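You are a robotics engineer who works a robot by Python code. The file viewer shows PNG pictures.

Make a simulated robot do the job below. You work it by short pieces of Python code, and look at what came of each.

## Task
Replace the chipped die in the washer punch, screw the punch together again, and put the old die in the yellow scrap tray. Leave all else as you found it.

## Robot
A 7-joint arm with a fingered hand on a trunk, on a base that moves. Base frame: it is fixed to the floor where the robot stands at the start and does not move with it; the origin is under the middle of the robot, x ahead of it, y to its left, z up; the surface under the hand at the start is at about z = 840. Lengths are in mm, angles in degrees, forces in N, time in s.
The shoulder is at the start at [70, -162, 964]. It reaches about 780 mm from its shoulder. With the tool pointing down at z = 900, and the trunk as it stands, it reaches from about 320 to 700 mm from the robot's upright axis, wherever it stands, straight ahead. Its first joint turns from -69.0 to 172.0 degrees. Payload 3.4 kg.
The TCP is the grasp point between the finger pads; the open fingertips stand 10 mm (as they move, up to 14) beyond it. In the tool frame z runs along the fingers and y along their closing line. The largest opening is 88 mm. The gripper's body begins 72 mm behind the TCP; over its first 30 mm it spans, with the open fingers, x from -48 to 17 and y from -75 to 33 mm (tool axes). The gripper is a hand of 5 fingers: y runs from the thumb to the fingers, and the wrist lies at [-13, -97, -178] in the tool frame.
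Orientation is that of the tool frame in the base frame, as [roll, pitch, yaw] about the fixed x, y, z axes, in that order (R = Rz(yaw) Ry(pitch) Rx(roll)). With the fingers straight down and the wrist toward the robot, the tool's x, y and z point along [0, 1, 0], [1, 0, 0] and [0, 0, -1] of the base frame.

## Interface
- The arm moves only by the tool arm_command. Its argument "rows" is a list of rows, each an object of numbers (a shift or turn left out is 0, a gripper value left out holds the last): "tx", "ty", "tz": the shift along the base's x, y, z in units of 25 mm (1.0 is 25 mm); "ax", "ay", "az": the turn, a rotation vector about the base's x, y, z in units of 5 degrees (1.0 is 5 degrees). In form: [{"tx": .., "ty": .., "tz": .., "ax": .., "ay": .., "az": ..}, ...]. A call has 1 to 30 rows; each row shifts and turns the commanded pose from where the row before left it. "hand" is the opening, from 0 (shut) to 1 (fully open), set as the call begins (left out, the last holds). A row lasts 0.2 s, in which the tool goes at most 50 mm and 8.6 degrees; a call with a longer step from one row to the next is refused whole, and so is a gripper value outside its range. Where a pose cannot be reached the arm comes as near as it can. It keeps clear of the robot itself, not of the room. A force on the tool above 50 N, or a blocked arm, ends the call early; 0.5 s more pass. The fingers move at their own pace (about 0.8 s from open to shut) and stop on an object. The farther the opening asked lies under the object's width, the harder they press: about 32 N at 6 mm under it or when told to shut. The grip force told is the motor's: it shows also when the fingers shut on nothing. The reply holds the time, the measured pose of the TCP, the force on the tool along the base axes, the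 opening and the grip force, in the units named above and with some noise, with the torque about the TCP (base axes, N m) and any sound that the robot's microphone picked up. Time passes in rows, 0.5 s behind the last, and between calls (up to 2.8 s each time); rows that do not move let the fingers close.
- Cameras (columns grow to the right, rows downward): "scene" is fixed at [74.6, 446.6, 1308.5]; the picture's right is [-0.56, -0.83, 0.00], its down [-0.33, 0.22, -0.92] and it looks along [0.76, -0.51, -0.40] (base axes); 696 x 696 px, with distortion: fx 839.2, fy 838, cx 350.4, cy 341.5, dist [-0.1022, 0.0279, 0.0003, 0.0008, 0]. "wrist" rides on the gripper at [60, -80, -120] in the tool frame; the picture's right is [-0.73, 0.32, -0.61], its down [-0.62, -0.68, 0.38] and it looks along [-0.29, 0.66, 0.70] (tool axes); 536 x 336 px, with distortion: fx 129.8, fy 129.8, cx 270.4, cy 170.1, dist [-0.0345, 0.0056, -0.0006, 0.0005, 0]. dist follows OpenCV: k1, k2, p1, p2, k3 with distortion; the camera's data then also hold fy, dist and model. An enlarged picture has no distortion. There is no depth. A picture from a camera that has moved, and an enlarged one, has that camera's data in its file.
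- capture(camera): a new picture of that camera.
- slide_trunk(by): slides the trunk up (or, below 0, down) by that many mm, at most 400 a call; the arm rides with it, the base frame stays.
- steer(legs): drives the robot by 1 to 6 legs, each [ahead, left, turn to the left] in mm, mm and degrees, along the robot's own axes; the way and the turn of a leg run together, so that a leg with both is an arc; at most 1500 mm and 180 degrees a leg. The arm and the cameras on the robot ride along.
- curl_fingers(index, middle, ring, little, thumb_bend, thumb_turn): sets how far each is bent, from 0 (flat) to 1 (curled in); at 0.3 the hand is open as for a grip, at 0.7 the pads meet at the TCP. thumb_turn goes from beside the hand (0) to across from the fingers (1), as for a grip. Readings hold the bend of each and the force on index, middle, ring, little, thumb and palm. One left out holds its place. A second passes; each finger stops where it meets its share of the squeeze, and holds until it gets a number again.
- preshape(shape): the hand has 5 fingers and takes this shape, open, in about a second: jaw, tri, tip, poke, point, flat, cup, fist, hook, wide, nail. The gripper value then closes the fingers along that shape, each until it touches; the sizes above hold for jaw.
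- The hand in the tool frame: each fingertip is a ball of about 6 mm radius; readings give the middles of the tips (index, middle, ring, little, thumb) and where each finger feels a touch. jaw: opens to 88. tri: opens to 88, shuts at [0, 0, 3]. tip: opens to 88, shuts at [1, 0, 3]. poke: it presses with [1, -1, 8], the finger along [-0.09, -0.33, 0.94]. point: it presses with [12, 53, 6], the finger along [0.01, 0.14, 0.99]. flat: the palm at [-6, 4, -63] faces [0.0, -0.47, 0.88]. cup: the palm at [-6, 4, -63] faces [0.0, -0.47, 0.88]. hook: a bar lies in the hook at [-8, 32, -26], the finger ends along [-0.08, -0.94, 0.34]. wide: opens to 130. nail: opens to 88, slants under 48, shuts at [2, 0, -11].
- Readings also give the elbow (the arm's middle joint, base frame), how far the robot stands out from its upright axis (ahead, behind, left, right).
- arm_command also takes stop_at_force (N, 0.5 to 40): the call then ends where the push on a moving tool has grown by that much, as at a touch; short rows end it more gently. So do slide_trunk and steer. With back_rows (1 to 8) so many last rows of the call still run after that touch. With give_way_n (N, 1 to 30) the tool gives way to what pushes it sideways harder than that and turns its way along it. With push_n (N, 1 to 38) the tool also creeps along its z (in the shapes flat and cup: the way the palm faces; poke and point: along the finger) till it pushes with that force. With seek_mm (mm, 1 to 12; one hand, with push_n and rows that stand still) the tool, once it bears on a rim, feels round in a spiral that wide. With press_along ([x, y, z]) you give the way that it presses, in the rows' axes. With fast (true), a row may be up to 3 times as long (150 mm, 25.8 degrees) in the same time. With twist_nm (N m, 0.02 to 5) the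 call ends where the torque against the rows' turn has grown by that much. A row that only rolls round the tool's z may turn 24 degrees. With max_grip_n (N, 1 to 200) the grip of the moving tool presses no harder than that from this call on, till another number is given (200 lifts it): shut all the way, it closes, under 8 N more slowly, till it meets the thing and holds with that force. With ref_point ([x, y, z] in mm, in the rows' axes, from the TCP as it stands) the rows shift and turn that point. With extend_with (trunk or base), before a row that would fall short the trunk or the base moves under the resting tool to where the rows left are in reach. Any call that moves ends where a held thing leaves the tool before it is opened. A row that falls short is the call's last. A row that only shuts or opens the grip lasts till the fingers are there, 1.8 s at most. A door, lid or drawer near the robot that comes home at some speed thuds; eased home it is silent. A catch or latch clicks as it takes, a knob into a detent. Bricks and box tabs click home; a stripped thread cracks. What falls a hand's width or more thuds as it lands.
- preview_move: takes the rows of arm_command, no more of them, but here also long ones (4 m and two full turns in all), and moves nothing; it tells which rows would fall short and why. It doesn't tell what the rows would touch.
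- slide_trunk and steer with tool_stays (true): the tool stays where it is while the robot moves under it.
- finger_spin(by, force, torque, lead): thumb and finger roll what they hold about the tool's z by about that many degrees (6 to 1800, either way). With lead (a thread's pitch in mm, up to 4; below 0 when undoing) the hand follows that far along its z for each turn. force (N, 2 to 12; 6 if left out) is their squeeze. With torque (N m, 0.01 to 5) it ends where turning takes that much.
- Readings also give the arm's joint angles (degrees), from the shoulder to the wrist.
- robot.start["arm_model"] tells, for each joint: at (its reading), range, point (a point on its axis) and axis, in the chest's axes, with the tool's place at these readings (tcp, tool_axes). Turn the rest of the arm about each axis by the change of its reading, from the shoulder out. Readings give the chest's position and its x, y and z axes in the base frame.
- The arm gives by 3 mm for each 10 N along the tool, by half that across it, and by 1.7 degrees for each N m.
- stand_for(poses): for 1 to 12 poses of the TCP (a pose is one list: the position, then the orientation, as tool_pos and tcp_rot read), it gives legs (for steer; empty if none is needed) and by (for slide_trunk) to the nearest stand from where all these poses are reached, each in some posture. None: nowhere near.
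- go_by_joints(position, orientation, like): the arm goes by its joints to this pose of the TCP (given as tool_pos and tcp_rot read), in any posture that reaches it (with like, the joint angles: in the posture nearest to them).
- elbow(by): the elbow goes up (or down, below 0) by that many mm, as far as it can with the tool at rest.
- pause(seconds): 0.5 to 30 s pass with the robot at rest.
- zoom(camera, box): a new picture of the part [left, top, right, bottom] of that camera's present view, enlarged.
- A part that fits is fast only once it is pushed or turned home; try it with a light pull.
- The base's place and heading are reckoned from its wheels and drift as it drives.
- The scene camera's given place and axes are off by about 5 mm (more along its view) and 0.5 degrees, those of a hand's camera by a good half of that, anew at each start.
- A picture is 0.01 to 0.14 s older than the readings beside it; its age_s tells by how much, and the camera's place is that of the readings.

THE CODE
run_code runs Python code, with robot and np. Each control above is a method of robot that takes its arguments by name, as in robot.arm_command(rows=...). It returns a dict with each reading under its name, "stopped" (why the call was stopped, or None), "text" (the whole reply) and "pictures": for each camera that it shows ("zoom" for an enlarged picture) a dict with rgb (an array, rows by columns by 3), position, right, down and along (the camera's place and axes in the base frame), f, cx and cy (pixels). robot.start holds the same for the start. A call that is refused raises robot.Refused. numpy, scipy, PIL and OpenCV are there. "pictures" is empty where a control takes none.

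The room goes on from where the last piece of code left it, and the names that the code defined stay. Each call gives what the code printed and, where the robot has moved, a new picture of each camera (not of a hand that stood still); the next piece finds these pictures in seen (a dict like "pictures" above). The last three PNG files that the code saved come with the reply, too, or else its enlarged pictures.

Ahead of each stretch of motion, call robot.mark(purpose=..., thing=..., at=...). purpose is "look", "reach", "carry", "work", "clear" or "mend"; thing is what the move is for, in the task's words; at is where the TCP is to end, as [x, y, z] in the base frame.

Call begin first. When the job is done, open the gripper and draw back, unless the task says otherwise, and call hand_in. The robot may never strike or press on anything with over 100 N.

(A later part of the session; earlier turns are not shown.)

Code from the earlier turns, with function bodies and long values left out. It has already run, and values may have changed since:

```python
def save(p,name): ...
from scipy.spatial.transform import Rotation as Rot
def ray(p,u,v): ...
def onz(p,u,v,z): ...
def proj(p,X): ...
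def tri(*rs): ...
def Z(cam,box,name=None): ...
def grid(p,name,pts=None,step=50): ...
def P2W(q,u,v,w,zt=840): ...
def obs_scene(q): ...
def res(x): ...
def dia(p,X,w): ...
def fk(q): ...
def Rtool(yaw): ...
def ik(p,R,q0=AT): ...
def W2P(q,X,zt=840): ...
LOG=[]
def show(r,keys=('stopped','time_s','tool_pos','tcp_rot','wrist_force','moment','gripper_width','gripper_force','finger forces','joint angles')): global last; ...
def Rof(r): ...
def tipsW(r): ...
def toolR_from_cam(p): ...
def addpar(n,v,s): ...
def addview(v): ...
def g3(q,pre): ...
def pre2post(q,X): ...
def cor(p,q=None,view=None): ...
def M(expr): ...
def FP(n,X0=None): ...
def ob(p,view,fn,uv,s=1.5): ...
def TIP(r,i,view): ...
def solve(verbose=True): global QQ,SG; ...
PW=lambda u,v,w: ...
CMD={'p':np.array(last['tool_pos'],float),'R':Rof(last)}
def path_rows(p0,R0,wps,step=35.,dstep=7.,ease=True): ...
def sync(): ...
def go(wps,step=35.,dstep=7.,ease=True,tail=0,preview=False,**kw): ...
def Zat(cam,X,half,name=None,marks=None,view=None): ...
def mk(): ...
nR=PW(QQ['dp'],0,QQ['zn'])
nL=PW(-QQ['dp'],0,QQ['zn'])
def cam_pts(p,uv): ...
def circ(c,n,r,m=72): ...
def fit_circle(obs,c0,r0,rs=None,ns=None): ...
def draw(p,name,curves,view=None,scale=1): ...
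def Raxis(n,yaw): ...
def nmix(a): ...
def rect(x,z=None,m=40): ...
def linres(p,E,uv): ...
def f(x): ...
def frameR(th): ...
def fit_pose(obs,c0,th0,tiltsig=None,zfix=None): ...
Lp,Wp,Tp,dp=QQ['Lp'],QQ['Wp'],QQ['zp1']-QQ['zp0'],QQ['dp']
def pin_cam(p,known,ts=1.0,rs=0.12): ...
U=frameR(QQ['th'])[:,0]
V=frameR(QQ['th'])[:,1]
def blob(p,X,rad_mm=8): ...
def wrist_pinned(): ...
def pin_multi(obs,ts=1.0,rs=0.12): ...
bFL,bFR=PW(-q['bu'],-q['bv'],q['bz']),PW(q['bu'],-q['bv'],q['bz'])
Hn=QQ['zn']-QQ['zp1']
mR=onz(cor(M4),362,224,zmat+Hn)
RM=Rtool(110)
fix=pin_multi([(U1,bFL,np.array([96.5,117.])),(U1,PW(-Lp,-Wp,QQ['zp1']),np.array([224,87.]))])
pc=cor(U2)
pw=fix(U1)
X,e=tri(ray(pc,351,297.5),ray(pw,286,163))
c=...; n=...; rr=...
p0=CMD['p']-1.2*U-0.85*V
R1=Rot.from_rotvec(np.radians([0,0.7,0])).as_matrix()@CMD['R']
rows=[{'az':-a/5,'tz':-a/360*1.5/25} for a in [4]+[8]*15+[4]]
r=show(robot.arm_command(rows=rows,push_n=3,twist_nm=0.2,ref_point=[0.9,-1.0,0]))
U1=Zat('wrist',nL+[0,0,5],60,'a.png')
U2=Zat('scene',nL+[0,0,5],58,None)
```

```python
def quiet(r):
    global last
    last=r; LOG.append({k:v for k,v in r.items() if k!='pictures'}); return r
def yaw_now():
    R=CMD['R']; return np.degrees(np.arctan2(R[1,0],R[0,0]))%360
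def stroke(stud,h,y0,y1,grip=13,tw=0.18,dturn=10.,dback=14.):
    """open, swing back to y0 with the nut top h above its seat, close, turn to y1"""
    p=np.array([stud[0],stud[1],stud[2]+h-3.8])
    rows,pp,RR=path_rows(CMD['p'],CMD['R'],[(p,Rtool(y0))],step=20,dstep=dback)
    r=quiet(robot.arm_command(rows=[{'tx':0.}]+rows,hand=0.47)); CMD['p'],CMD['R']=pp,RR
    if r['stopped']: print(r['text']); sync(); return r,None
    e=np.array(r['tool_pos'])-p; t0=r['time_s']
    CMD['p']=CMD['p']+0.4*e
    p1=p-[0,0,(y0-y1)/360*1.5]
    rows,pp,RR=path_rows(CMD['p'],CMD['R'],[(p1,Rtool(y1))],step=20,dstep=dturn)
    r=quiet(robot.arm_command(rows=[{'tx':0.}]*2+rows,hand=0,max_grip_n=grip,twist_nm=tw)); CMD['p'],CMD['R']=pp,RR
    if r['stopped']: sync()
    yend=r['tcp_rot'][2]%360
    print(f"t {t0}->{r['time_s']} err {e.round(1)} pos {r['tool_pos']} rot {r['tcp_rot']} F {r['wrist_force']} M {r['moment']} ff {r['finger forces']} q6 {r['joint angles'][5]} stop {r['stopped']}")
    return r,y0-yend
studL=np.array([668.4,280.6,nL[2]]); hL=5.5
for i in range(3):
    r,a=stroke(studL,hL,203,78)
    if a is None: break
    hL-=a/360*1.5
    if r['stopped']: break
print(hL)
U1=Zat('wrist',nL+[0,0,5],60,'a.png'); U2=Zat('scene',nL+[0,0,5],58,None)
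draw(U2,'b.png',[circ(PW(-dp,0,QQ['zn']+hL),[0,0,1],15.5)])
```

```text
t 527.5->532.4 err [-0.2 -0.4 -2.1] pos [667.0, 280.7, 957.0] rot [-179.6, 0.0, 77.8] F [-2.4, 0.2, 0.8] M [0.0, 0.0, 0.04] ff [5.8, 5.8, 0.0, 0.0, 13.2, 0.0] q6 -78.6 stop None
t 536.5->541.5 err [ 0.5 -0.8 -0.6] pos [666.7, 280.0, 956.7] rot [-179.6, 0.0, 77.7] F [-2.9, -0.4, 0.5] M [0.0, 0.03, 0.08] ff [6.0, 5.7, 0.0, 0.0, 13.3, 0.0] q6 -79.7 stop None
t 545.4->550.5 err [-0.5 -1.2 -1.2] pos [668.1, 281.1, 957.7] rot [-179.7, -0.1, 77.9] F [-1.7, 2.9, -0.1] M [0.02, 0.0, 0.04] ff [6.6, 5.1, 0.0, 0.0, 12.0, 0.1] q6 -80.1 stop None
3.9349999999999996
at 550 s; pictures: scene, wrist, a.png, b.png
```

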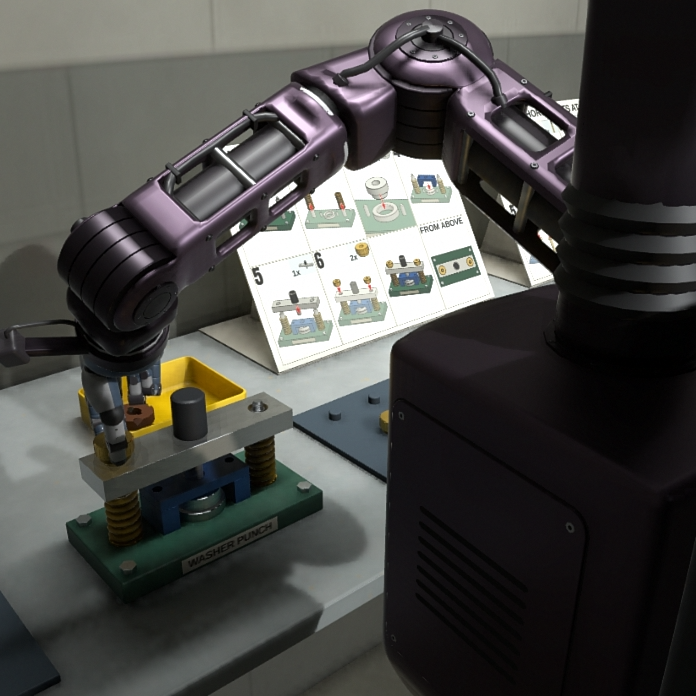

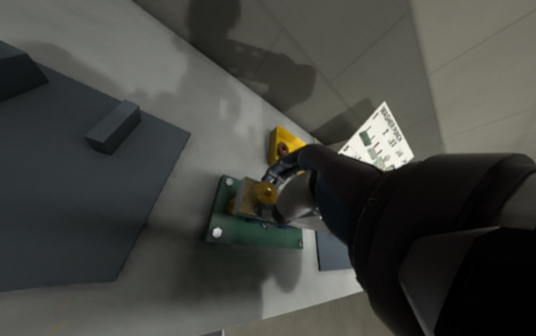

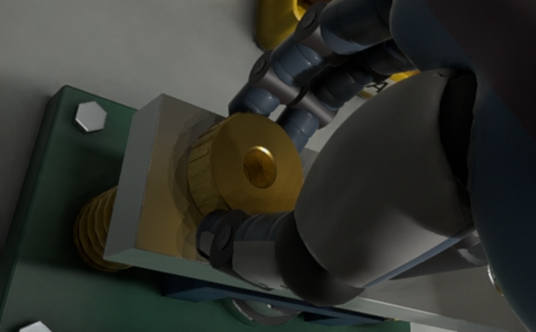

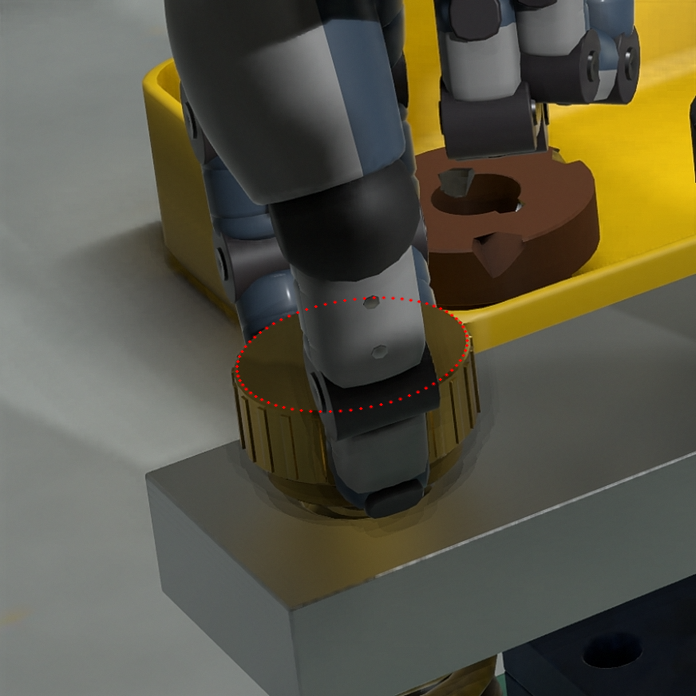

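```python
for i in range(9):
    r,a=stroke(studL,max(hL,0.3),205,82,dturn=10 if hL>0.9 else 7)
    if a is None: break
    hL-=a/360*1.5
    if r['stopped'] or hL<-0.4: break
print(hL); print(r['text'])
U1=Zat('wrist',nL+[0,0,5],60,'a.png'); U2=Zat('scene',nL+[0,0,5],58,None)
draw(U2,'b.png',[circ(PW(-dp,0,QQ['zn']),[0,0,1],15.5)])
```

```text
t 554.5->559.3 err [ 0.8 -0.7 -0.4] pos [666.9, 281.6, 956.9] rot [-179.8, 0.2, 81.8] F [-4.5, 2.6, 0.0] M [0.0, 0.07, 0.02] ff [7.9, 3.6, 0.0, 0.1, 12.7, 0.0] q6 -74.7 stop None
t 563.5->568.6 err [-1.7 -1.1  0.6] pos [667.0, 283.4, 957.6] rot [-179.7, -0.3, 81.7] F [-3.6, 4.0, -0.5] M [0.0, 0.03, 0.03] ff [7.3, 3.9, 0.0, 0.0, 12.5, 0.0] q6 -75.4 stop None
t 572.6->577.7 err [ 0.4 -1.3  0.9] pos [667.4, 282.9, 956.4] rot [-179.7, -0.2, 82.0] F [-4.1, 3.2, 0.0] M [-0.01, 0.0, 0.04] ff [6.6, 3.8, 0.0, 0.0, 12.5, 0.1] q6 -74.4 stop None
t 582.5->587.5 err [-0.2 -1.6 -0.4] pos [667.3, 281.1, 956.2] rot [-179.7, 0.0, 81.3] F [-1.4, 3.5, -0.7] M [0.03, 0.02, 0.04] ff [8.7, 5.2, 0.1, 0.1, 12.8, 0.0] q6 -75.9 stop None
t 591.4->596.4 err [ 1.3 -1.1 -0.1] pos [667.7, 281.1, 955.0] rot [-179.7, 0.1, 81.6] F [-2.4, 2.8, -0.1] M [0.0, -0.01, -0.04] ff [8.2, 5.5, 0.0, 0.0, 13.0, 0.1] q6 -75.0 stop None
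t 600.0->604.8 err [ 0.3 -0.5  1.5] pos [667.2, 281.0, 956.1] rot [-179.9, -0.4, 81.5] F [-5.6, 2.1, 0.6] M [-0.02, 0.02, 0.03] ff [6.4, 3.4, 0.0, 0.0, 12.7, 0.0] q6 -75.8 stop None
t 608.9->615.1 err [-1.3 -0.7 -0.4] pos [667.6, 281.7, 953.4] rot [-179.6, -0.2, 81.7] F [-2.7, 3.5, -0.1] M [-0.01, 0.03, 0.05] ff [7.0, 4.7, 0.1, 0.0, 12.5, 0.0] q6 -74.9 stop None
t 619.5->625.6 err [ 0.5 -0.4  0.2] pos [668.1, 281.0, 953.4] rot [-179.6, -0.2, 81.5] F [-4.2, 2.7, -0.3] M [0.03, 0.01, 0.03] ff [7.4, 3.5, 0.0, 0.0, 12.7, 0.0] q6 -75.7 stop None
t 629.9->633.9 err [ 0.2 -2.1  0.3] pos [666.8, 279.7, 954.1] rot [-180.0, -0.1, 158.6] F [0.0, -0.1, 0.0] M [-0.01, 0.0, 0.16] ff [8.6, 5.6, 0.1, 0.0, 12.2, 0.0] q6 -35.4 stop stopped in row 12: the torque grew by the amount asked; the commanded pose is now the measured one
-0.37041666666666684
time_s: 633.9
tool_pos: [666.8, 279.7, 954.1]
tcp_rot: [-180.0, -0.1, 158.6]
wrist_force: [0.0, -0.1, 0.0]
moment: [-0.01, 0.0, 0.16]
gripper_width: 24.3
gripper_force: 13.3
shape: tri
bend: [0.58, 0.58, 1.0, 1.0, 0.6, 1.0]
finger forces: [8.6, 5.6, 0.1, 0.0, 12.2, 0.0]
fingertips: [[8.2, 18.9, 2.8], [-7.8, 18.8, 3.1], [-21.5, -4.2, -55.6], [-30.8, -5.2, -59.2], [-0.7, -17.3, 1.9]]
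touch: [[6.3, 16.0, 3.7], [-6.1, 15.6, 3.3], -, -, [-1.1, -13.9, 1.6]]
joint angles: [114.4, 16.9, -111.8, 105.6, 96.7, -35.4, 20.9]
elbow: [575.7, -56.2, 1206.9]
joints allow a turn about the tool's z of: [110.0, -80.0]
trunk travel left (down, up): [-578.0, 362.0]
robot x, y, heading: [225.6, 163.0, 0.3]
stands out: [498.0, 261.0, 261.0, 289.0]
chest position: [226.2, 165.6, 1092.7]
chest axes: [[1.0, 0.0067, -0.0009], [-0.0067, 1.0, 0.0008], [0.0009, -0.0008, 1.0]]
stopped in row 12: the torque grew by the amount asked; the commanded pose is now the measured one
at 634 s; pictures: scene, wrist, a.png, b.png
```

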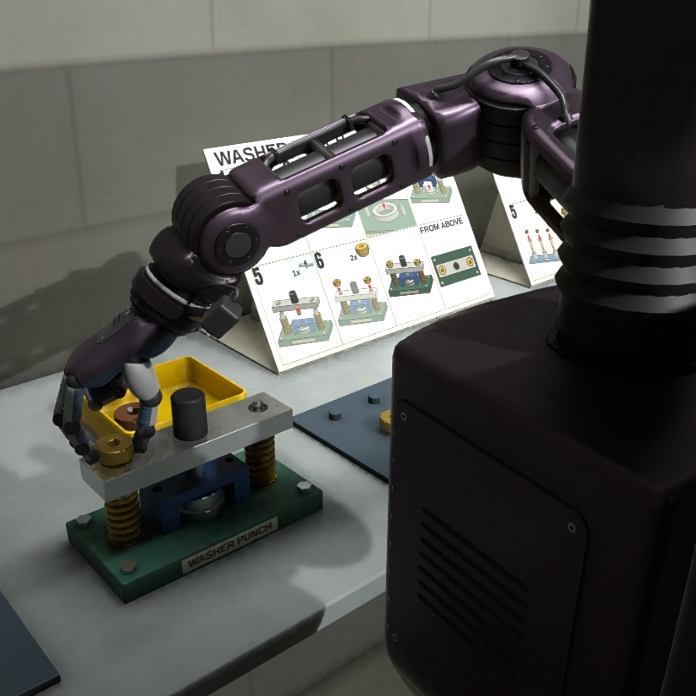

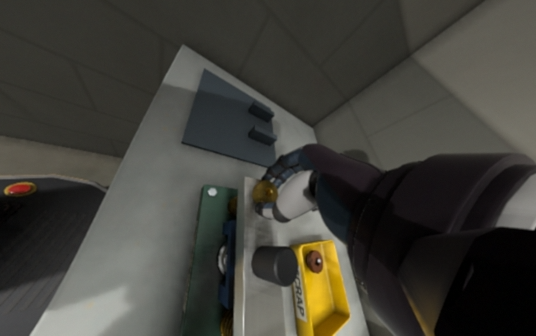

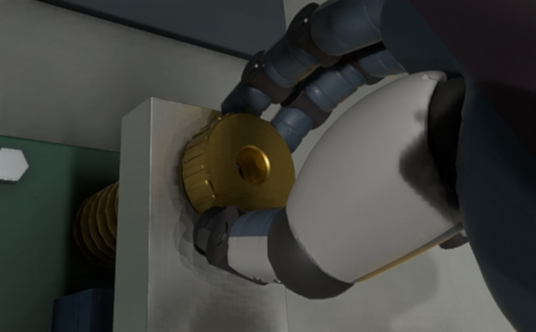

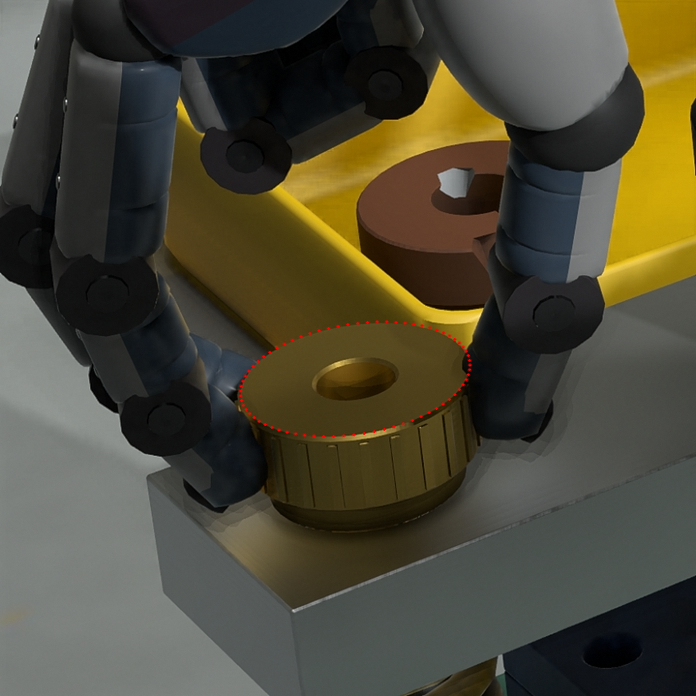

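```python
rows=[{'tx':0.}]*2+[{'az':-0.5}]*10+[{'tx':0.}]*2
r=show(robot.arm_command(rows=rows,hand=0,max_grip_n=22,twist_nm=0.16)); print(r['text']); sync()
U3=Zat('scene',nL+[0,0,5],58,None)
draw(U3,'b.png',[circ(PW(-dp,0,QQ['zn']),[0,0,1],15.5)])
```

```text
stopped: stopped in row 9: the torque grew by the amount asked; the commanded pose is now the measured one | time_s: 637.2 | tool_pos: [667.8, 279.7, 954.3] | tcp_rot: [-179.9, -0.2, 144.7] | wrist_force: [0.2, 0.6, 1.0] | moment: [0.02, 0.02, 0.26] | gripper_width: 22.1 | gripper_force: 21.9 | finger forces: [13.6, 7.9, 0.0, 0.1, 22.5, 0.0] | joint angles: [119.8, 14.1, -116.4, 109.5, 83.6, -35.4, 49.1]
   extra {'touch': [[6.8, 15.9, 3.0], [-6.0, 15.6, 3.0], None, None, [-0.3, -13.5, 1.2]], "joints allow a turn about the tool's z of": [100.0, -90.0], 'stopped in row 9': 'the torque grew by the amount asked; the commanded pose is now the measured one'}
time_s: 637.2
tool_pos: [667.8, 279.7, 954.3]
tcp_rot: [-179.9, -0.2, 144.7]
wrist_force: [0.2, 0.6, 1.0]
moment: [0.02, 0.02, 0.26]
gripper_width: 22.1
gripper_force: 21.9
shape: tri
bend: [0.58, 0.59, 1.0, 1.0, 0.6, 1.0]
finger forces: [13.6, 7.9, 0.0, 0.1, 22.5, 0.0]
fingertips: [[6.9, 19.1, 3.2], [-6.9, 18.5, 3.6], [-21.5, -4.2, -55.6], [-30.8, -5.2, -59.2], [-0.7, -17.3, 1.9]]
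touch: [[6.8, 15.9, 3.0], [-6.0, 15.6, 3.0], -, -, [-0.3, -13.5, 1.2]]
joint angles: [119.8, 14.1, -116.4, 109.5, 83.6, -35.4, 49.1]
elbow: [567.3, -44.7, 1232.5]
joints allow a turn about the tool's z of: [100.0, -90.0]
trunk travel left (down, up): [-578.0, 362.0]
robot x, y, heading: [225.6, 163.0, 0.3]
stands out: [497.0, 261.0, 261.0, 275.0]
chest position: [226.9, 166.1, 1091.1]
chest axes: [[1.0, 0.0068, -0.0009], [-0.0068, 1.0, 0.0008], [0.0009, -0.0008, 1.0]]
stopped in row 9: the torque grew by the amount asked; the commanded pose is now the measured one
at 637 s; pictures: scene, wrist, b.png
```

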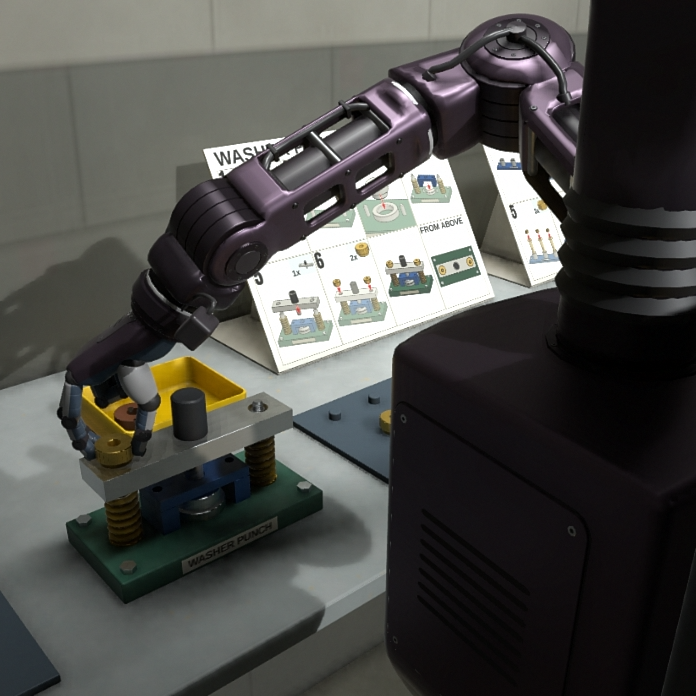

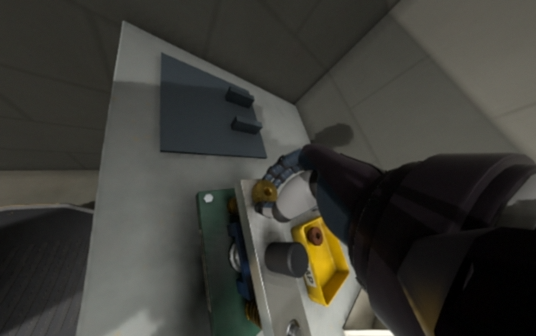

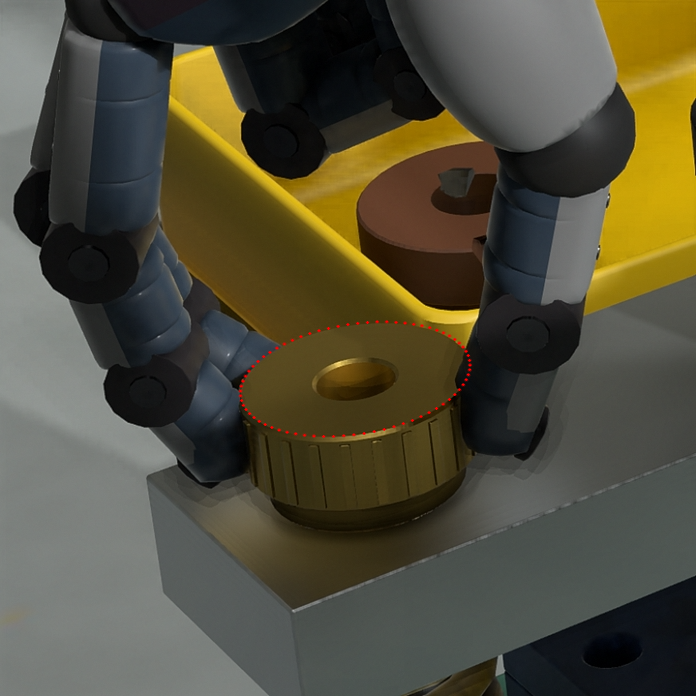

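```python
robot.mark(purpose='clear',thing='left nut',at=(CMD['p']+[0,0,45]).tolist())
r=go([(CMD['p'],None)],hand=0.52,tail=1)
robot.mark(purpose='reach',thing='right nut',at=(mR-[0,0,3.5]).tolist())
p0=CMD['p'].copy()
r=go([(p0+[0,0,42],None),(PW(0,0,160),Rtool(132)),(PW(150,0,140),Rtool(118)),(mR+[0,0,60],RM),(mR+[0,0,20],RM)],step=34,tail=1); stV=r
V1=Zat('wrist',mR,60,None); draw(V1,'a.png',[circ(mR,[0,0,1],15.55)],scale=2)
V2=Z('scene',[60,350,330,620],'b.png')
```

```text
stopped: None | time_s: 638.7 | tool_pos: [667.8, 279.5, 954.1] | tcp_rot: [-179.9, -0.3, 144.2] | wrist_force: [-0.4, -0.5, -0.4] | moment: [-0.02, -0.01, -0.04] | gripper_width: 46.0 | gripper_force: 0.1 | finger forces: [0.1, 0.0, 0.1, 0.0, 0.0, 0.0] | joint angles: [119.9, 14.0, -116.5, 109.5, 83.2, -35.6, 49.9]
   extra {'mean force': [0.23, 0.09, 0.43], "joints allow a turn about the tool's z of": [100.0, -90.0]}
   err [ 0.  -0.2 -0.2] [ 0.06  0.08 -0.5 ] rows 2
stopped: None | time_s: 642.6 | tool_pos: [712.9, -39.3, 884.5] | tcp_rot: [179.9, 0.0, 109.8] | wrist_force: [0.4, 0.6, 0.4] | moment: [-0.02, -0.03, -0.02] | gripper_width: 46.0 | gripper_force: 0.0 | finger forces: [0.0, 0.1, 0.0, 0.1, 0.0, 0.0] | joint angles: [111.3, 64.7, -122.6, 119.1, 64.3, -44.9, 46.6]
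   extra {"joints allow a turn about the tool's z of": [120.0, -110.0]}
   err [ 0.52  0.99 -0.38] [ 0.03 -0.09 -0.2 ] rows 18
at 643 s; pictures: scene, wrist, a.png, b.png
```

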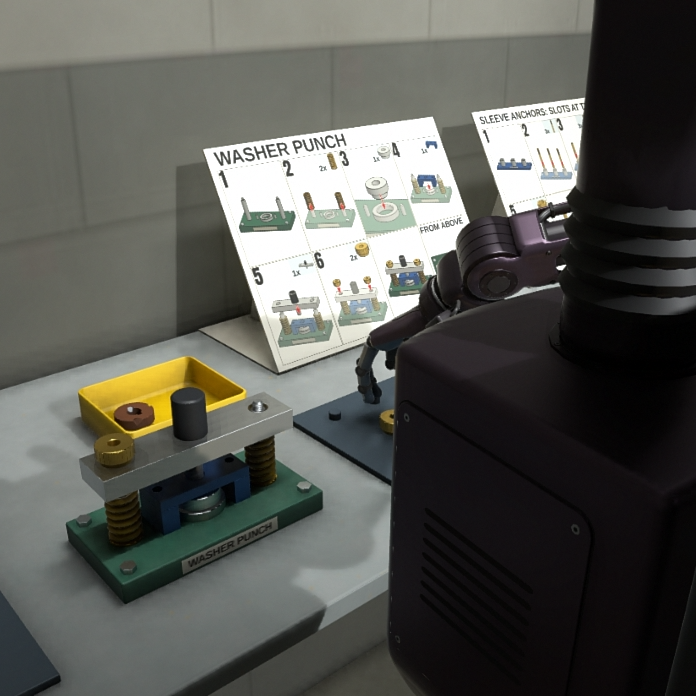

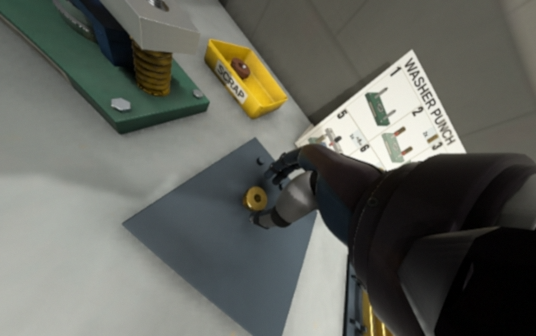

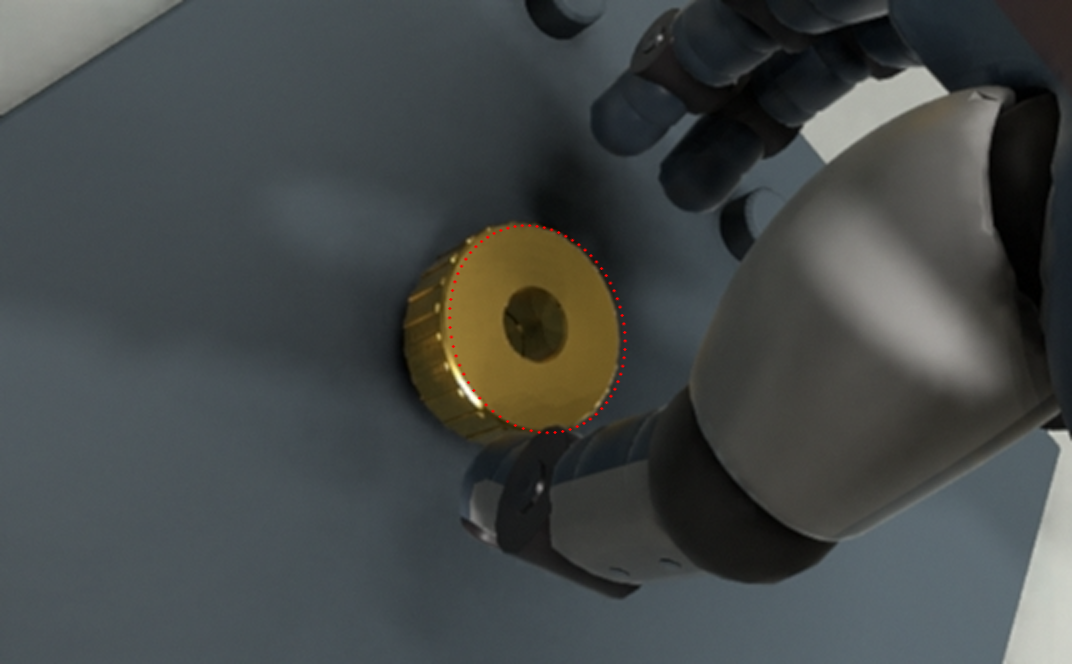

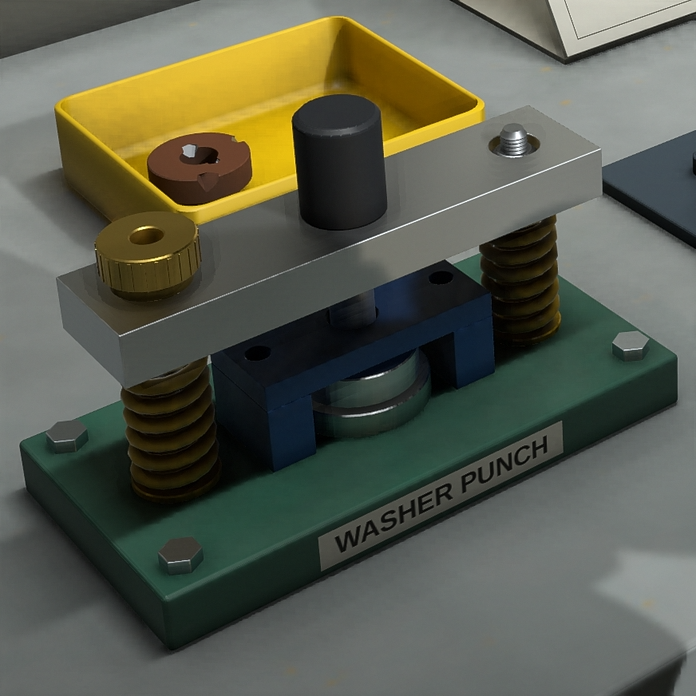

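```python
loc=onz(cor(V1),267.3,161.8,mR[2]); d=loc-np.array(last['tool_pos']); print(loc,d)
r=go([(CMD['p']+[d[0]*.7,d[1]*.7,-23.0],None)],step=11)
r=go([(CMD['p'],None)],hand=0,max_grip_n=10,tail=7); print(r['fingertips'],r.get('touch'))
hovR=nR+[-0.3,0.3,13-3.5]
p0=CMD['p'].copy()
wps=[(p0+[0,0,45],None),(PW(190,0,115),Rtool(130)),(PW(130,0,146),Rtool(165)),(hovR+[0,0,22],Rtool(195)),(hovR,Rtool(200))]
rows,_,_=path_rows(CMD['p'],CMD['R'],wps,26,7); pv=robot.preview_move(rows=rows)['text']; print(pv)
if min(r['finger forces'][0],r['finger forces'][1],r['finger forces'][4])>2 and pv.startswith('every row'):
    robot.mark(purpose='carry',thing='right nut',at=(nR+[0,0,3]).tolist())
    r=go(wps,step=26,dstep=7,tail=2); print(r['fingertips'],r.get('touch'))
stW=r
X1=Zat('wrist',nR+[0,0,5],75,'a.png'); X2=Zat('scene',nR+[0,0,5],58,'b.png')
```

```text
[711.58 -39.52 864.88] [ -1.32  -0.22 -19.62]
stopped: None | time_s: 643.9 | tool_pos: [712.0, -39.2, 860.8] | tcp_rot: [179.9, 0.0, 109.9] | wrist_force: [0.2, -0.5, -0.7] | moment: [-0.03, 0.04, 0.03] | gripper_width: 46.0 | gripper_force: 0.0 | finger forces: [0.1, 0.0, 0.0, 0.0, 0.0, 0.0] | joint angles: [107.3, 64.5, -122.8, 118.6, 59.5, -42.8, 49.1]
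   extra {"joints allow a turn about the tool's z of": [120.0, -20.0]}
   err [ 0.55  1.24 -1.08] [ 0.03 -0.09 -0.1 ] rows 4
stopped: None | time_s: 646.2 | tool_pos: [712.1, -39.2, 860.8] | tcp_rot: [179.9, 0.0, 109.9] | wrist_force: [0.1, 0.2, 0.2] | moment: [-0.01, 0.02, 0.02] | gripper_width: 24.8 | gripper_force: 10.2 | finger forces: [5.6, 3.8, 0.0, 0.0, 9.4, 0.1] | joint angles: [107.3, 64.5, -122.8, 118.6, 59.5, -42.8, 49.1]
   extra {'mean force': [0.21, 0.03, -0.06], 'touch': [[6.4, 12.9, 4.2], [-5.7, 12.8, 3.4], None, None, [-0.3, -17.5, 2.0]], "joints allow a turn about the tool's z of": [120.0, -20.0]}
   err [ 0.65  1.24 -1.08] [ 0.03 -0.09 -0.1 ] rows 8
[[7.3, 17.7, 4.0], [-6.6, 17.1, 3.3], [-21.0, -6.6, -54.5], [-29.9, -6.2, -57.0], [0.2, -21.3, 2.4]] [[6.4, 12.9, 4.2], [-5.7, 12.8, 3.4], None, None, [-0.3, -17.5, 2.0]]
every row is in reach
fingertips at the last pose, as now bent (base frame): [[673.0, 152.0, 962.0], [687.0, 157.0, 963.0], [708.0, 140.0, 1020.0], [717.0, 143.0, 1024.0], [694.0, 119.0, 964.0]]
stopped: None | time_s: 650.7 | tool_pos: [686.9, 139.2, 964.5] | tcp_rot: [-179.6, 0.0, -160.4] | wrist_force: [0.0, 0.1, -0.7] | moment: [0.01, 0.0, 0.02] | gripper_width: 24.3 | gripper_force: 9.9 | finger forces: [6.3, 3.3, 0.0, 0.0, 9.2, 0.0] | joint angles: [100.6, 35.3, -95.8, 91.9, 129.3, -69.0, -58.9]
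   extra {'mean force': [0.14, -0.24, -1.18], 'touch': [[7.8, 13.4, 3.7], [-5.6, 12.7, 1.9], None, None, [1.0, -17.3, 3.7]], "joints allow a turn about the tool's z of": [200.0, -30.0]}
   err [ 0.08  0.9  -2.4 ] [-0.38 -0.14 -0.4 ] rows 22
[[6.8, 17.3, 3.6], [-7.6, 16.7, 2.2], [-22.0, -3.8, -55.1], [-31.3, -4.0, -58.4], [0.0, -21.1, 3.3]] [[7.8, 13.4, 3.7], [-5.6, 12.7, 1.9], None, None, [1.0, -17.3, 3.7]]
at 651 s; pictures: scene, wrist, a.png, b.png
```

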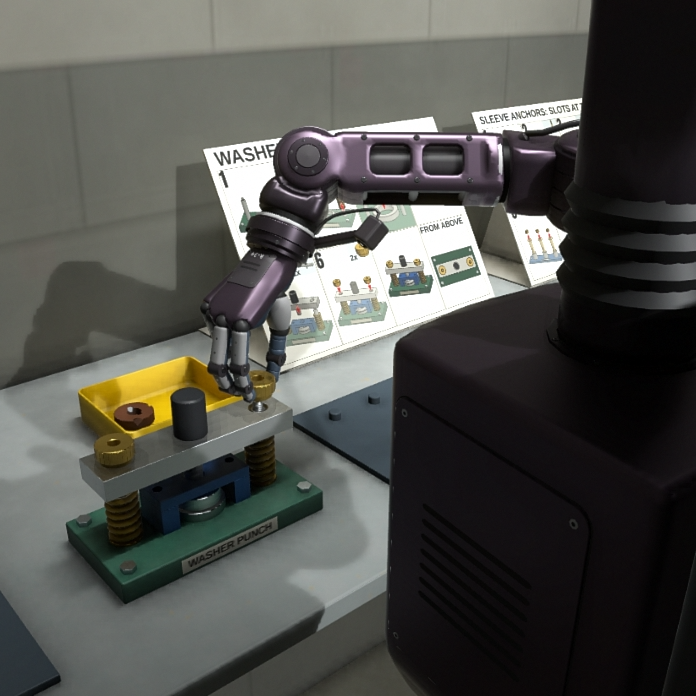

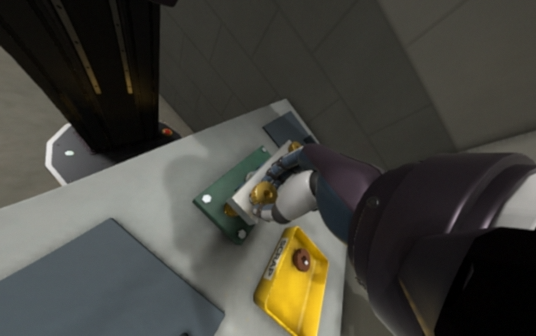

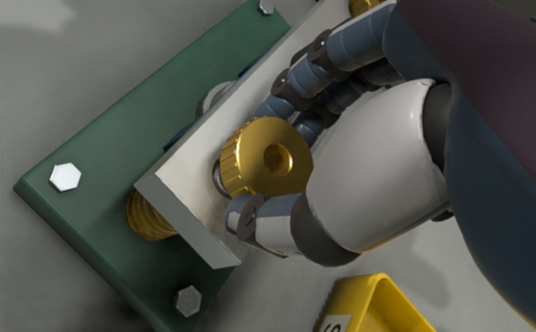

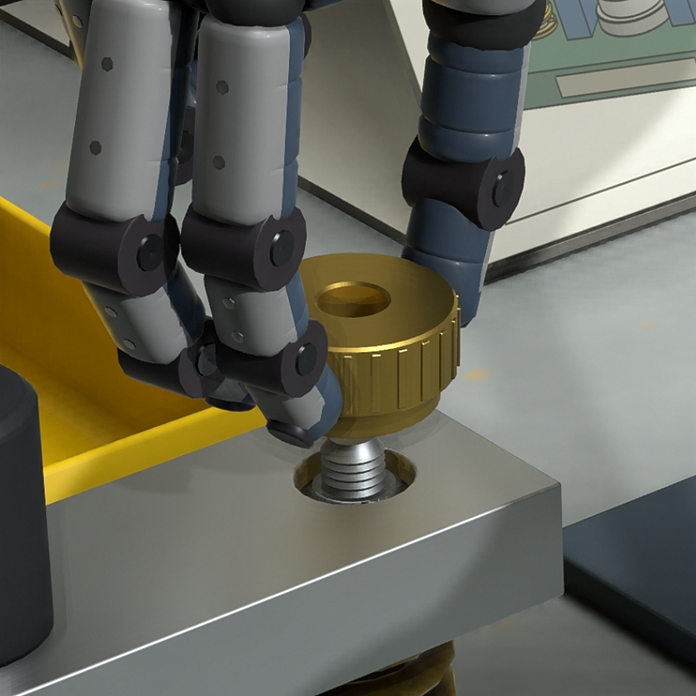

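```python
bBR=PW(QQ['bu'],QQ['bv'],QQ['bz'])
fix=pin_multi([(X1,bFR,np.array([66,177.])),(X1,bBR,np.array([189.5,301.])),(X1,PW(Lp,-Wp,QQ['zp1']),np.array([155,173.]))])
pc=cor(X2); pw=fix(X1)
X,e=tri(ray(pc,353.5,299.5),ray(pw,278,160)); print(W2P(QQ,X,QQ['zt']),e,'target',dp)
c,n,rr=fit_circle([(pc,[(310,257),(360,252),(410,260),(445,278),(455,298),(440,323),(400,341),(350,348)],(353.5,299.5)),(pw,[(238,150),(243,129),(258,118),(277,118),(298,132),(246,182),(258,194)],(278,160))],X,15.5)
print(W2P(QQ,c,QQ['zt']),'bottom',W2P(QQ,c-Hn*n,QQ['zt']))
print('in tool',Rof(last).T@(c-np.array(last['tool_pos'])))
draw(X2,'b.png',[circ(c,n,rr),circ(c-Hn*n,n,13),circ(PW(dp,0,QQ['zp1']),[0,0,1],9.5)])
```

```text
cam shift [ 1.09  0.01  0.15  0.02 -0.04 -0.02] res [ 0.1 -0.5  0.4  0.1  0.1  0.8]
[ 73.32   0.14 127.74] [0.09, 0.09] target 71.80732582998468
circle [687.32 136.6  969.82] n [-0.04 -0.01  1.  ] tilt 2.5 r 15.39 res [-0.7 -0.3  0.5  0.2  0.4  0.8  0.9 -0.1  0.5 -0.3 -1.  -2.3 -0.9  0.5  1.4 -1.1  0.7  0.5 -0.6]
[ 73.22   0.02 127.94] bottom [ 73.18   0.76 110.68]
in tool [ 0.48 -2.63 -5.3 ]
at 651 s; pictures: b.png
```

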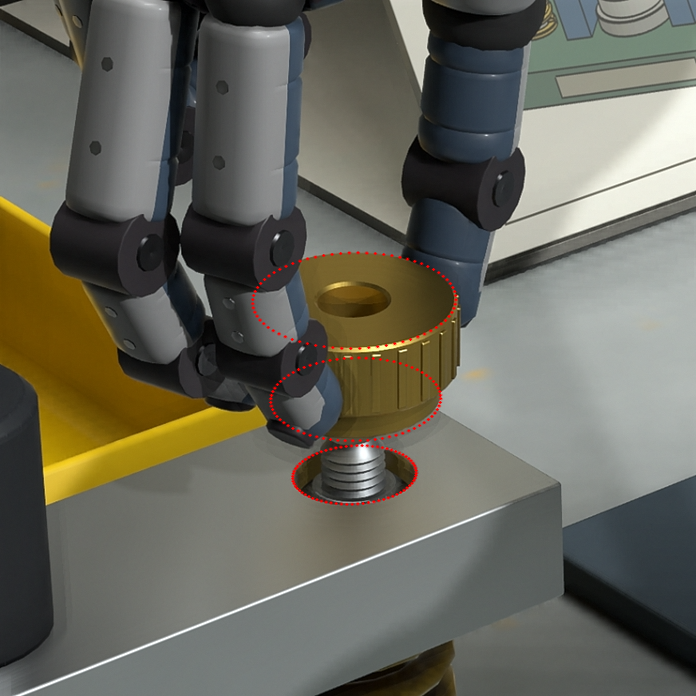

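```python
p0=CMD['p']-1.15*U-0.25*V; R1=Rot.from_rotvec(np.radians([0.2,0.8,0])).as_matrix()@CMD['R']
r=go([(p0-[0,0,1.5],R1),(p0-[0,0,10],None)],step=1.2,ease=False,stop_at_force=3.0); print(r.get('touch'))
X2=Zat('scene',nR+[0,0,5],58,None)
draw(X2,'b.png',[[PW(dp,0,QQ['zn']+k) for k in range(0,13,2)],circ(PW(dp,0,QQ['zn']+6.0),[0,0,1],15.5)])
```

```text
stopped: stopped in row 9: the force on the tool changed by as much as was asked; the commanded pose now lies on the row's line, as far along as the tool got | time_s: 653.1 | tool_pos: [686.8, 139.7, 958.7] | tcp_rot: [179.5, -0.4, -160.4] | wrist_force: [0.1, 0.6, 0.1] | moment: [-0.04, 0.01, 0.01] | gripper_width: 24.4 | gripper_force: 9.8 | finger forces: [6.2, 3.6, 0.0, 0.1, 9.5, 0.0] | joint angles: [99.3, 35.3, -95.6, 91.6, 129.4, -68.7, -59.4]
   extra {'touch': [[7.2, 14.4, 3.4], [-7.0, 13.4, 3.0], None, None, [-0.2, -16.6, 1.2]], "joints allow a turn about the tool's z of": [200.0, -30.0], 'stopped in row 9': "the force on the tool changed by as much as was asked; the commanded pose now lies on the row's line, as far along as the tool got"}
time_s: 653.1
tool_pos: [686.8, 139.7, 958.7]
tcp_rot: [179.5, -0.4, -160.4]
wrist_force: [0.1, 0.6, 0.1]
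moment: [-0.04, 0.01, 0.01]
gripper_width: 24.4
gripper_force: 9.8
shape: tri
bend: [0.6, 0.6, 1.0, 1.0, 0.59, 1.0]
finger forces: [6.2, 3.6, 0.0, 0.1, 9.5, 0.0]
fingertips: [[7.9, 17.2, 2.9], [-8.1, 17.3, 2.7], [-22.0, -3.8, -55.1], [-31.3, -4.0, -58.4], [-0.3, -20.9, 3.0]]
touch: [[7.2, 14.4, 3.4], [-7.0, 13.4, 3.0], -, -, [-0.2, -16.6, 1.2]]
joint angles: [99.3, 35.3, -95.6, 91.6, 129.4, -68.7, -59.4]
elbow: [562.0, -145.7, 1132.4]
joints allow a turn about the tool's z of: [200.0, -30.0]
trunk travel left (down, up): [-580.0, 360.0]
robot x, y, heading: [225.6, 163.0, 0.3]
stands out: [562.0, 261.0, 261.0, 385.0]
chest position: [227.1, 165.0, 1092.7]
chest axes: [[1.0, 0.0069, -0.0011], [-0.0069, 1.0, 0.0013], [0.0011, -0.0013, 1.0]]
stopped in row 9: the force on the tool changed by as much as was asked; the commanded pose now lies on the row's line, as far along as the tool got
   err [0.38 0.29 1.8 ] [ 0.13 -0.25 -0.4 ] rows 9
[[7.2, 14.4, 3.4], [-7.0, 13.4, 3.0], None, None, [-0.2, -16.6, 1.2]]
at 653 s; pictures: scene, wrist, b.png
```

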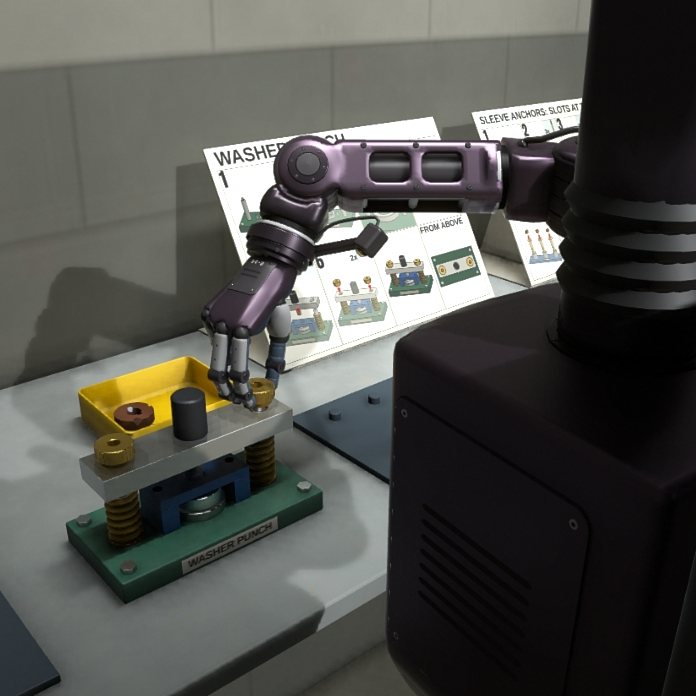

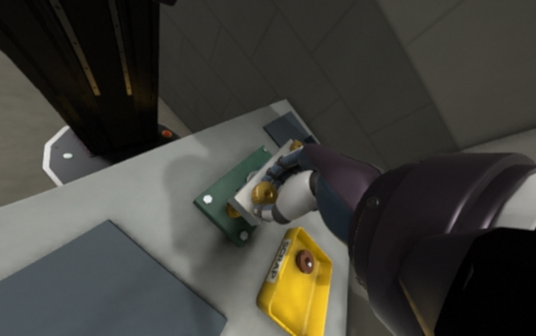

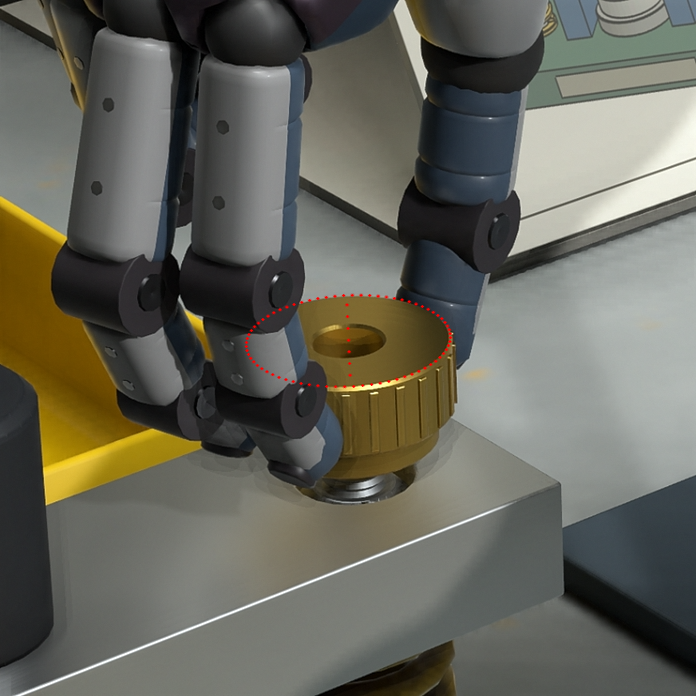

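```python
robot.mark(purpose='work',thing='right nut',at=(nR+[0,0,-4]).tolist())
rows=[{'az':-a/5,'tz':-a/360*1.5/25} for a in [4]+[8]*16+[4]]
r=show(robot.arm_command(rows=rows,push_n=3,twist_nm=0.2,ref_point=[0.3,-1.7,0])); sync()
X3=Zat('scene',nR+[0,0,5],58,None); draw(X3,'a.png',[circ(PW(dp,0,QQ['zn']+5.45),[0,0,1],15.5)])
studR=np.array([686.8,138.2,nR[2]]); hR=5.45
if not r['stopped']:
    for i in range(2):
        r,a=stroke(studR,hR,205,65)
        if a is None: break
        hR-=a/360*1.5
        if r['stopped']: break
print(hR)
X2=Zat('scene',nR+[0,0,5],58,None); draw(X2,'b.png',[circ(PW(dp,0,QQ['zn']+hR),[0,0,1],15.5)])
```

```text
stopped: None | time_s: 657.0 | tool_pos: [687.2, 137.2, 958.3] | tcp_rot: [179.8, -0.9, 63.7] | wrist_force: [0.5, 0.4, 1.0] | moment: [0.01, -0.02, 0.01] | gripper_width: 24.8 | gripper_force: 10.1 | finger forces: [6.4, 3.8, 0.1, 0.0, 9.9, 0.0] | joint angles: [122.1, 19.1, -117.0, 119.4, 77.2, -81.9, 125.5]
   extra {'touch': [[7.0, 14.3, 3.2], [-7.1, 13.8, 2.9], None, None, [1.1, -16.7, 2.3]], "joints allow a turn about the tool's z of": [70.0, -170.0]}
t 661.1->666.6 err [ 0.5 -0.2 -0.3] pos [687.6, 139.6, 958.4] rot [179.9, 0.2, 64.9] F [-1.1, 2.0, 0.2] M [-0.01, -0.01, 0.05] ff [7.3, 5.7, 0.0, 0.0, 13.2, 0.1] q6 -71.1 stop None
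t 670.8->676.1 err [ 1.3 -0.4 -0.6] pos [687.9, 137.6, 957.9] rot [179.7, -0.1, 65.4] F [-0.9, -2.1, -0.5] M [0.0, 0.02, 0.02] ff [6.7, 5.0, 0.0, 0.1, 12.8, 0.0] q6 -70.6 stop None
4.284583333333333
at 676 s; pictures: scene, wrist, a.png, b.png
```

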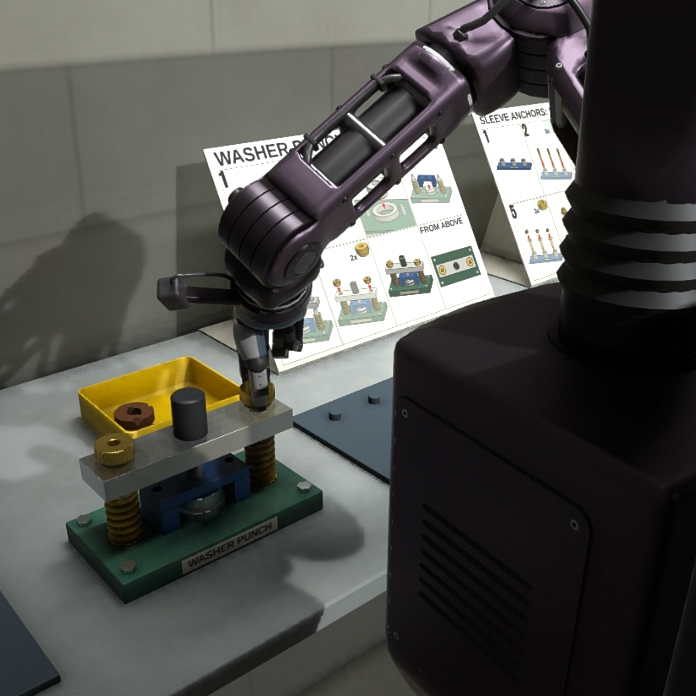

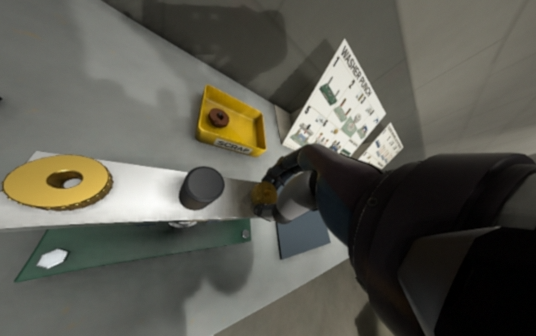

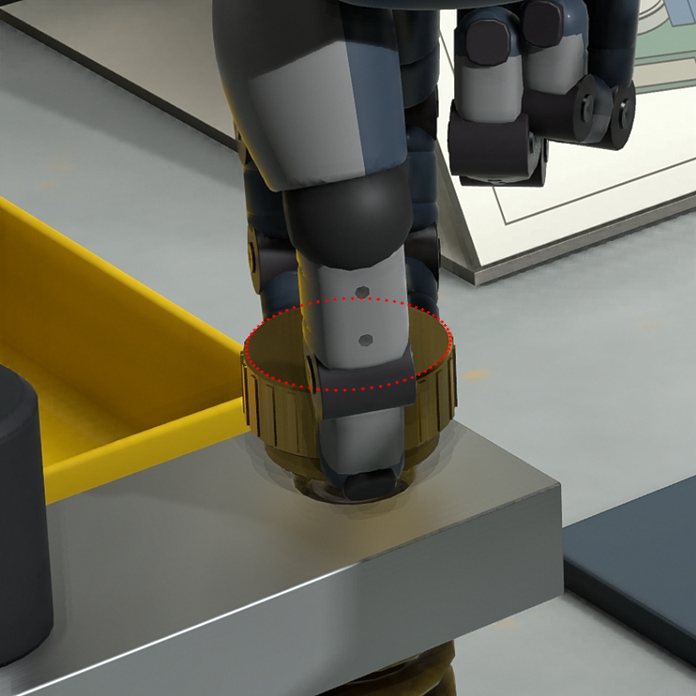

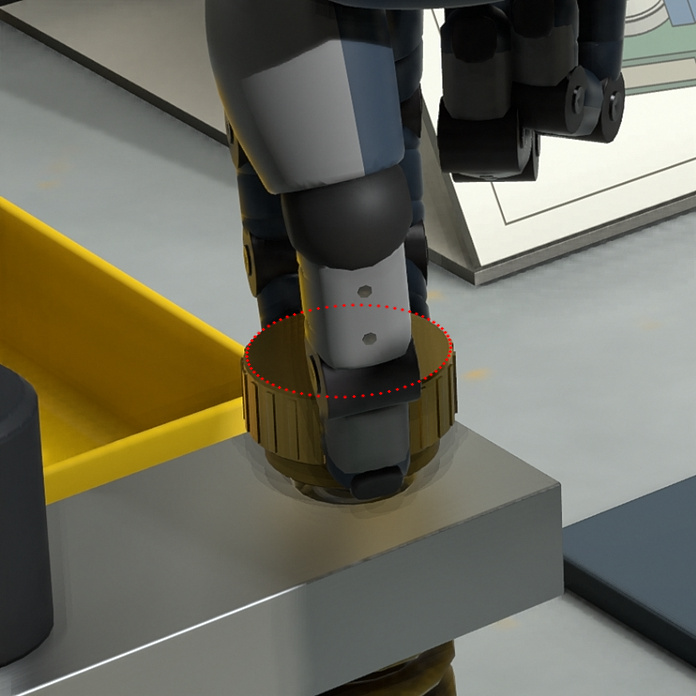

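```python
for i in range(9):
    r,a=stroke(studR,max(hR,0.3),208,62,dturn=10 if hR>0.4 else 7)
    if a is None: break
    hR-=a/360*1.5
    if r['stopped'] or hR<-0.7: break
print(hR)
X2=Zat('scene',nR+[0,0,5],58,None); draw(X2,'a.png',[circ(PW(dp,0,QQ['zn']),[0,0,1],15.5)])
if r['stopped'] and 'torque' in r['stopped'] and hR<0.1:
    rows=[{'tx':0.}]*2+[{'az':-0.5}]*10+[{'tx':0.}]*2
    r=show(robot.arm_command(rows=rows,hand=0,max_grip_n=22,twist_nm=0.16)); sync()
    X3=Zat('scene',nR+[0,0,5],58,None); draw(X3,'b.png',[circ(PW(dp,0,QQ['zn']),[0,0,1],15.5)])
```

```text
t 680.3->685.8 err [ 1.6 -0.3 -0.2] pos [687.8, 138.0, 957.5] rot [179.8, 0.3, 62.2] F [-0.4, 0.4, -1.1] M [0.02, -0.06, 0.04] ff [7.1, 5.3, 0.0, 0.1, 11.4, 0.1] q6 -72.6 stop None
t 690.2->695.8 err [ 0.8 -0.2  0.9] pos [686.6, 139.0, 958.2] rot [179.7, 0.3, 61.7] F [-0.6, -0.4, 1.2] M [-0.01, 0.03, 0.06] ff [7.1, 6.4, 0.1, 0.0, 12.6, 0.0] q6 -70.8 stop None
t 700.0->705.4 err [1.8 0.4 0.1] pos [687.7, 137.6, 955.5] rot [179.6, 0.1, 62.5] F [-3.9, -3.1, -0.9] M [-0.02, 0.02, 0.03] ff [6.2, 5.4, 0.0, 0.1, 13.7, 0.1] q6 -71.8 stop None
t 710.3->715.9 err [0.3 0.5 0.6] pos [687.8, 138.7, 955.7] rot [179.5, 0.0, 61.9] F [-1.7, -2.3, 0.3] M [0.02, 0.01, 0.06] ff [6.4, 6.4, 0.0, 0.1, 13.4, 0.1] q6 -70.5 stop None
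t 720.4->725.9 err [0.2 1.  0.5] pos [687.4, 140.3, 955.3] rot [179.9, 0.4, 61.8] F [-0.3, 1.3, -0.4] M [-0.02, 0.0, 0.04] ff [4.3, 4.7, 0.0, 0.0, 8.8, 0.1] q6 -73.4 stop None
t 730.3->736.0 err [1.1 2.  0.8] pos [687.2, 139.2, 955.6] rot [179.8, 0.3, 61.7] F [-1.4, -2.0, 0.1] M [-0.02, -0.02, 0.06] ff [5.9, 6.3, 0.0, 0.0, 12.1, 0.1] q6 -71.7 stop None
t 740.2->745.7 err [0.6 1.4 1.8] pos [687.3, 139.4, 955.1] rot [179.6, 0.2, 62.0] F [-1.4, -1.8, 1.5] M [-0.03, 0.02, 0.0] ff [6.9, 5.7, 0.0, 0.0, 12.3, 0.0] q6 -70.8 stop None
t 750.1->756.6 err [ 1.2 -0.2  0.1] pos [687.4, 138.2, 954.9] rot [179.7, 0.2, 108.9] F [-2.0, -2.7, -1.0] M [-0.02, 0.03, 0.16] ff [4.6, 5.9, 0.1, 0.0, 14.6, 0.0] q6 -54.0 stop stopped in row 22: the torque grew by the amount asked; the commanded pose is now the measured one
-0.3875000000000005
stopped: stopped in row 11: the torque grew by the amount asked; the commanded pose is now the measured one | time_s: 759.9 | tool_pos: [686.3, 137.5, 954.0] | tcp_rot: [179.5, 0.0, 90.5] | wrist_force: [-1.4, -2.6, 0.5] | moment: [0.01, -0.03, 0.35] | gripper_width: 20.5 | gripper_force: 21.6 | finger forces: [13.4, 8.9, 0.0, 0.0, 25.0, 0.1] | joint angles: [123.5, 26.8, -119.7, 124.9, 67.6, -66.9, 103.5]
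   extra {'touch': [[5.9, 15.1, 3.4], [-6.7, 12.8, 3.8], None, None, [-1.1, -15.7, 2.0]], "joints allow a turn about the tool's z of": [90.0, -140.0], 'stopped in row 11': 'the torque grew by the amount asked; the commanded pose is now the measured one'}
at 760 s; pictures: scene, wrist, a.png, b.png
```

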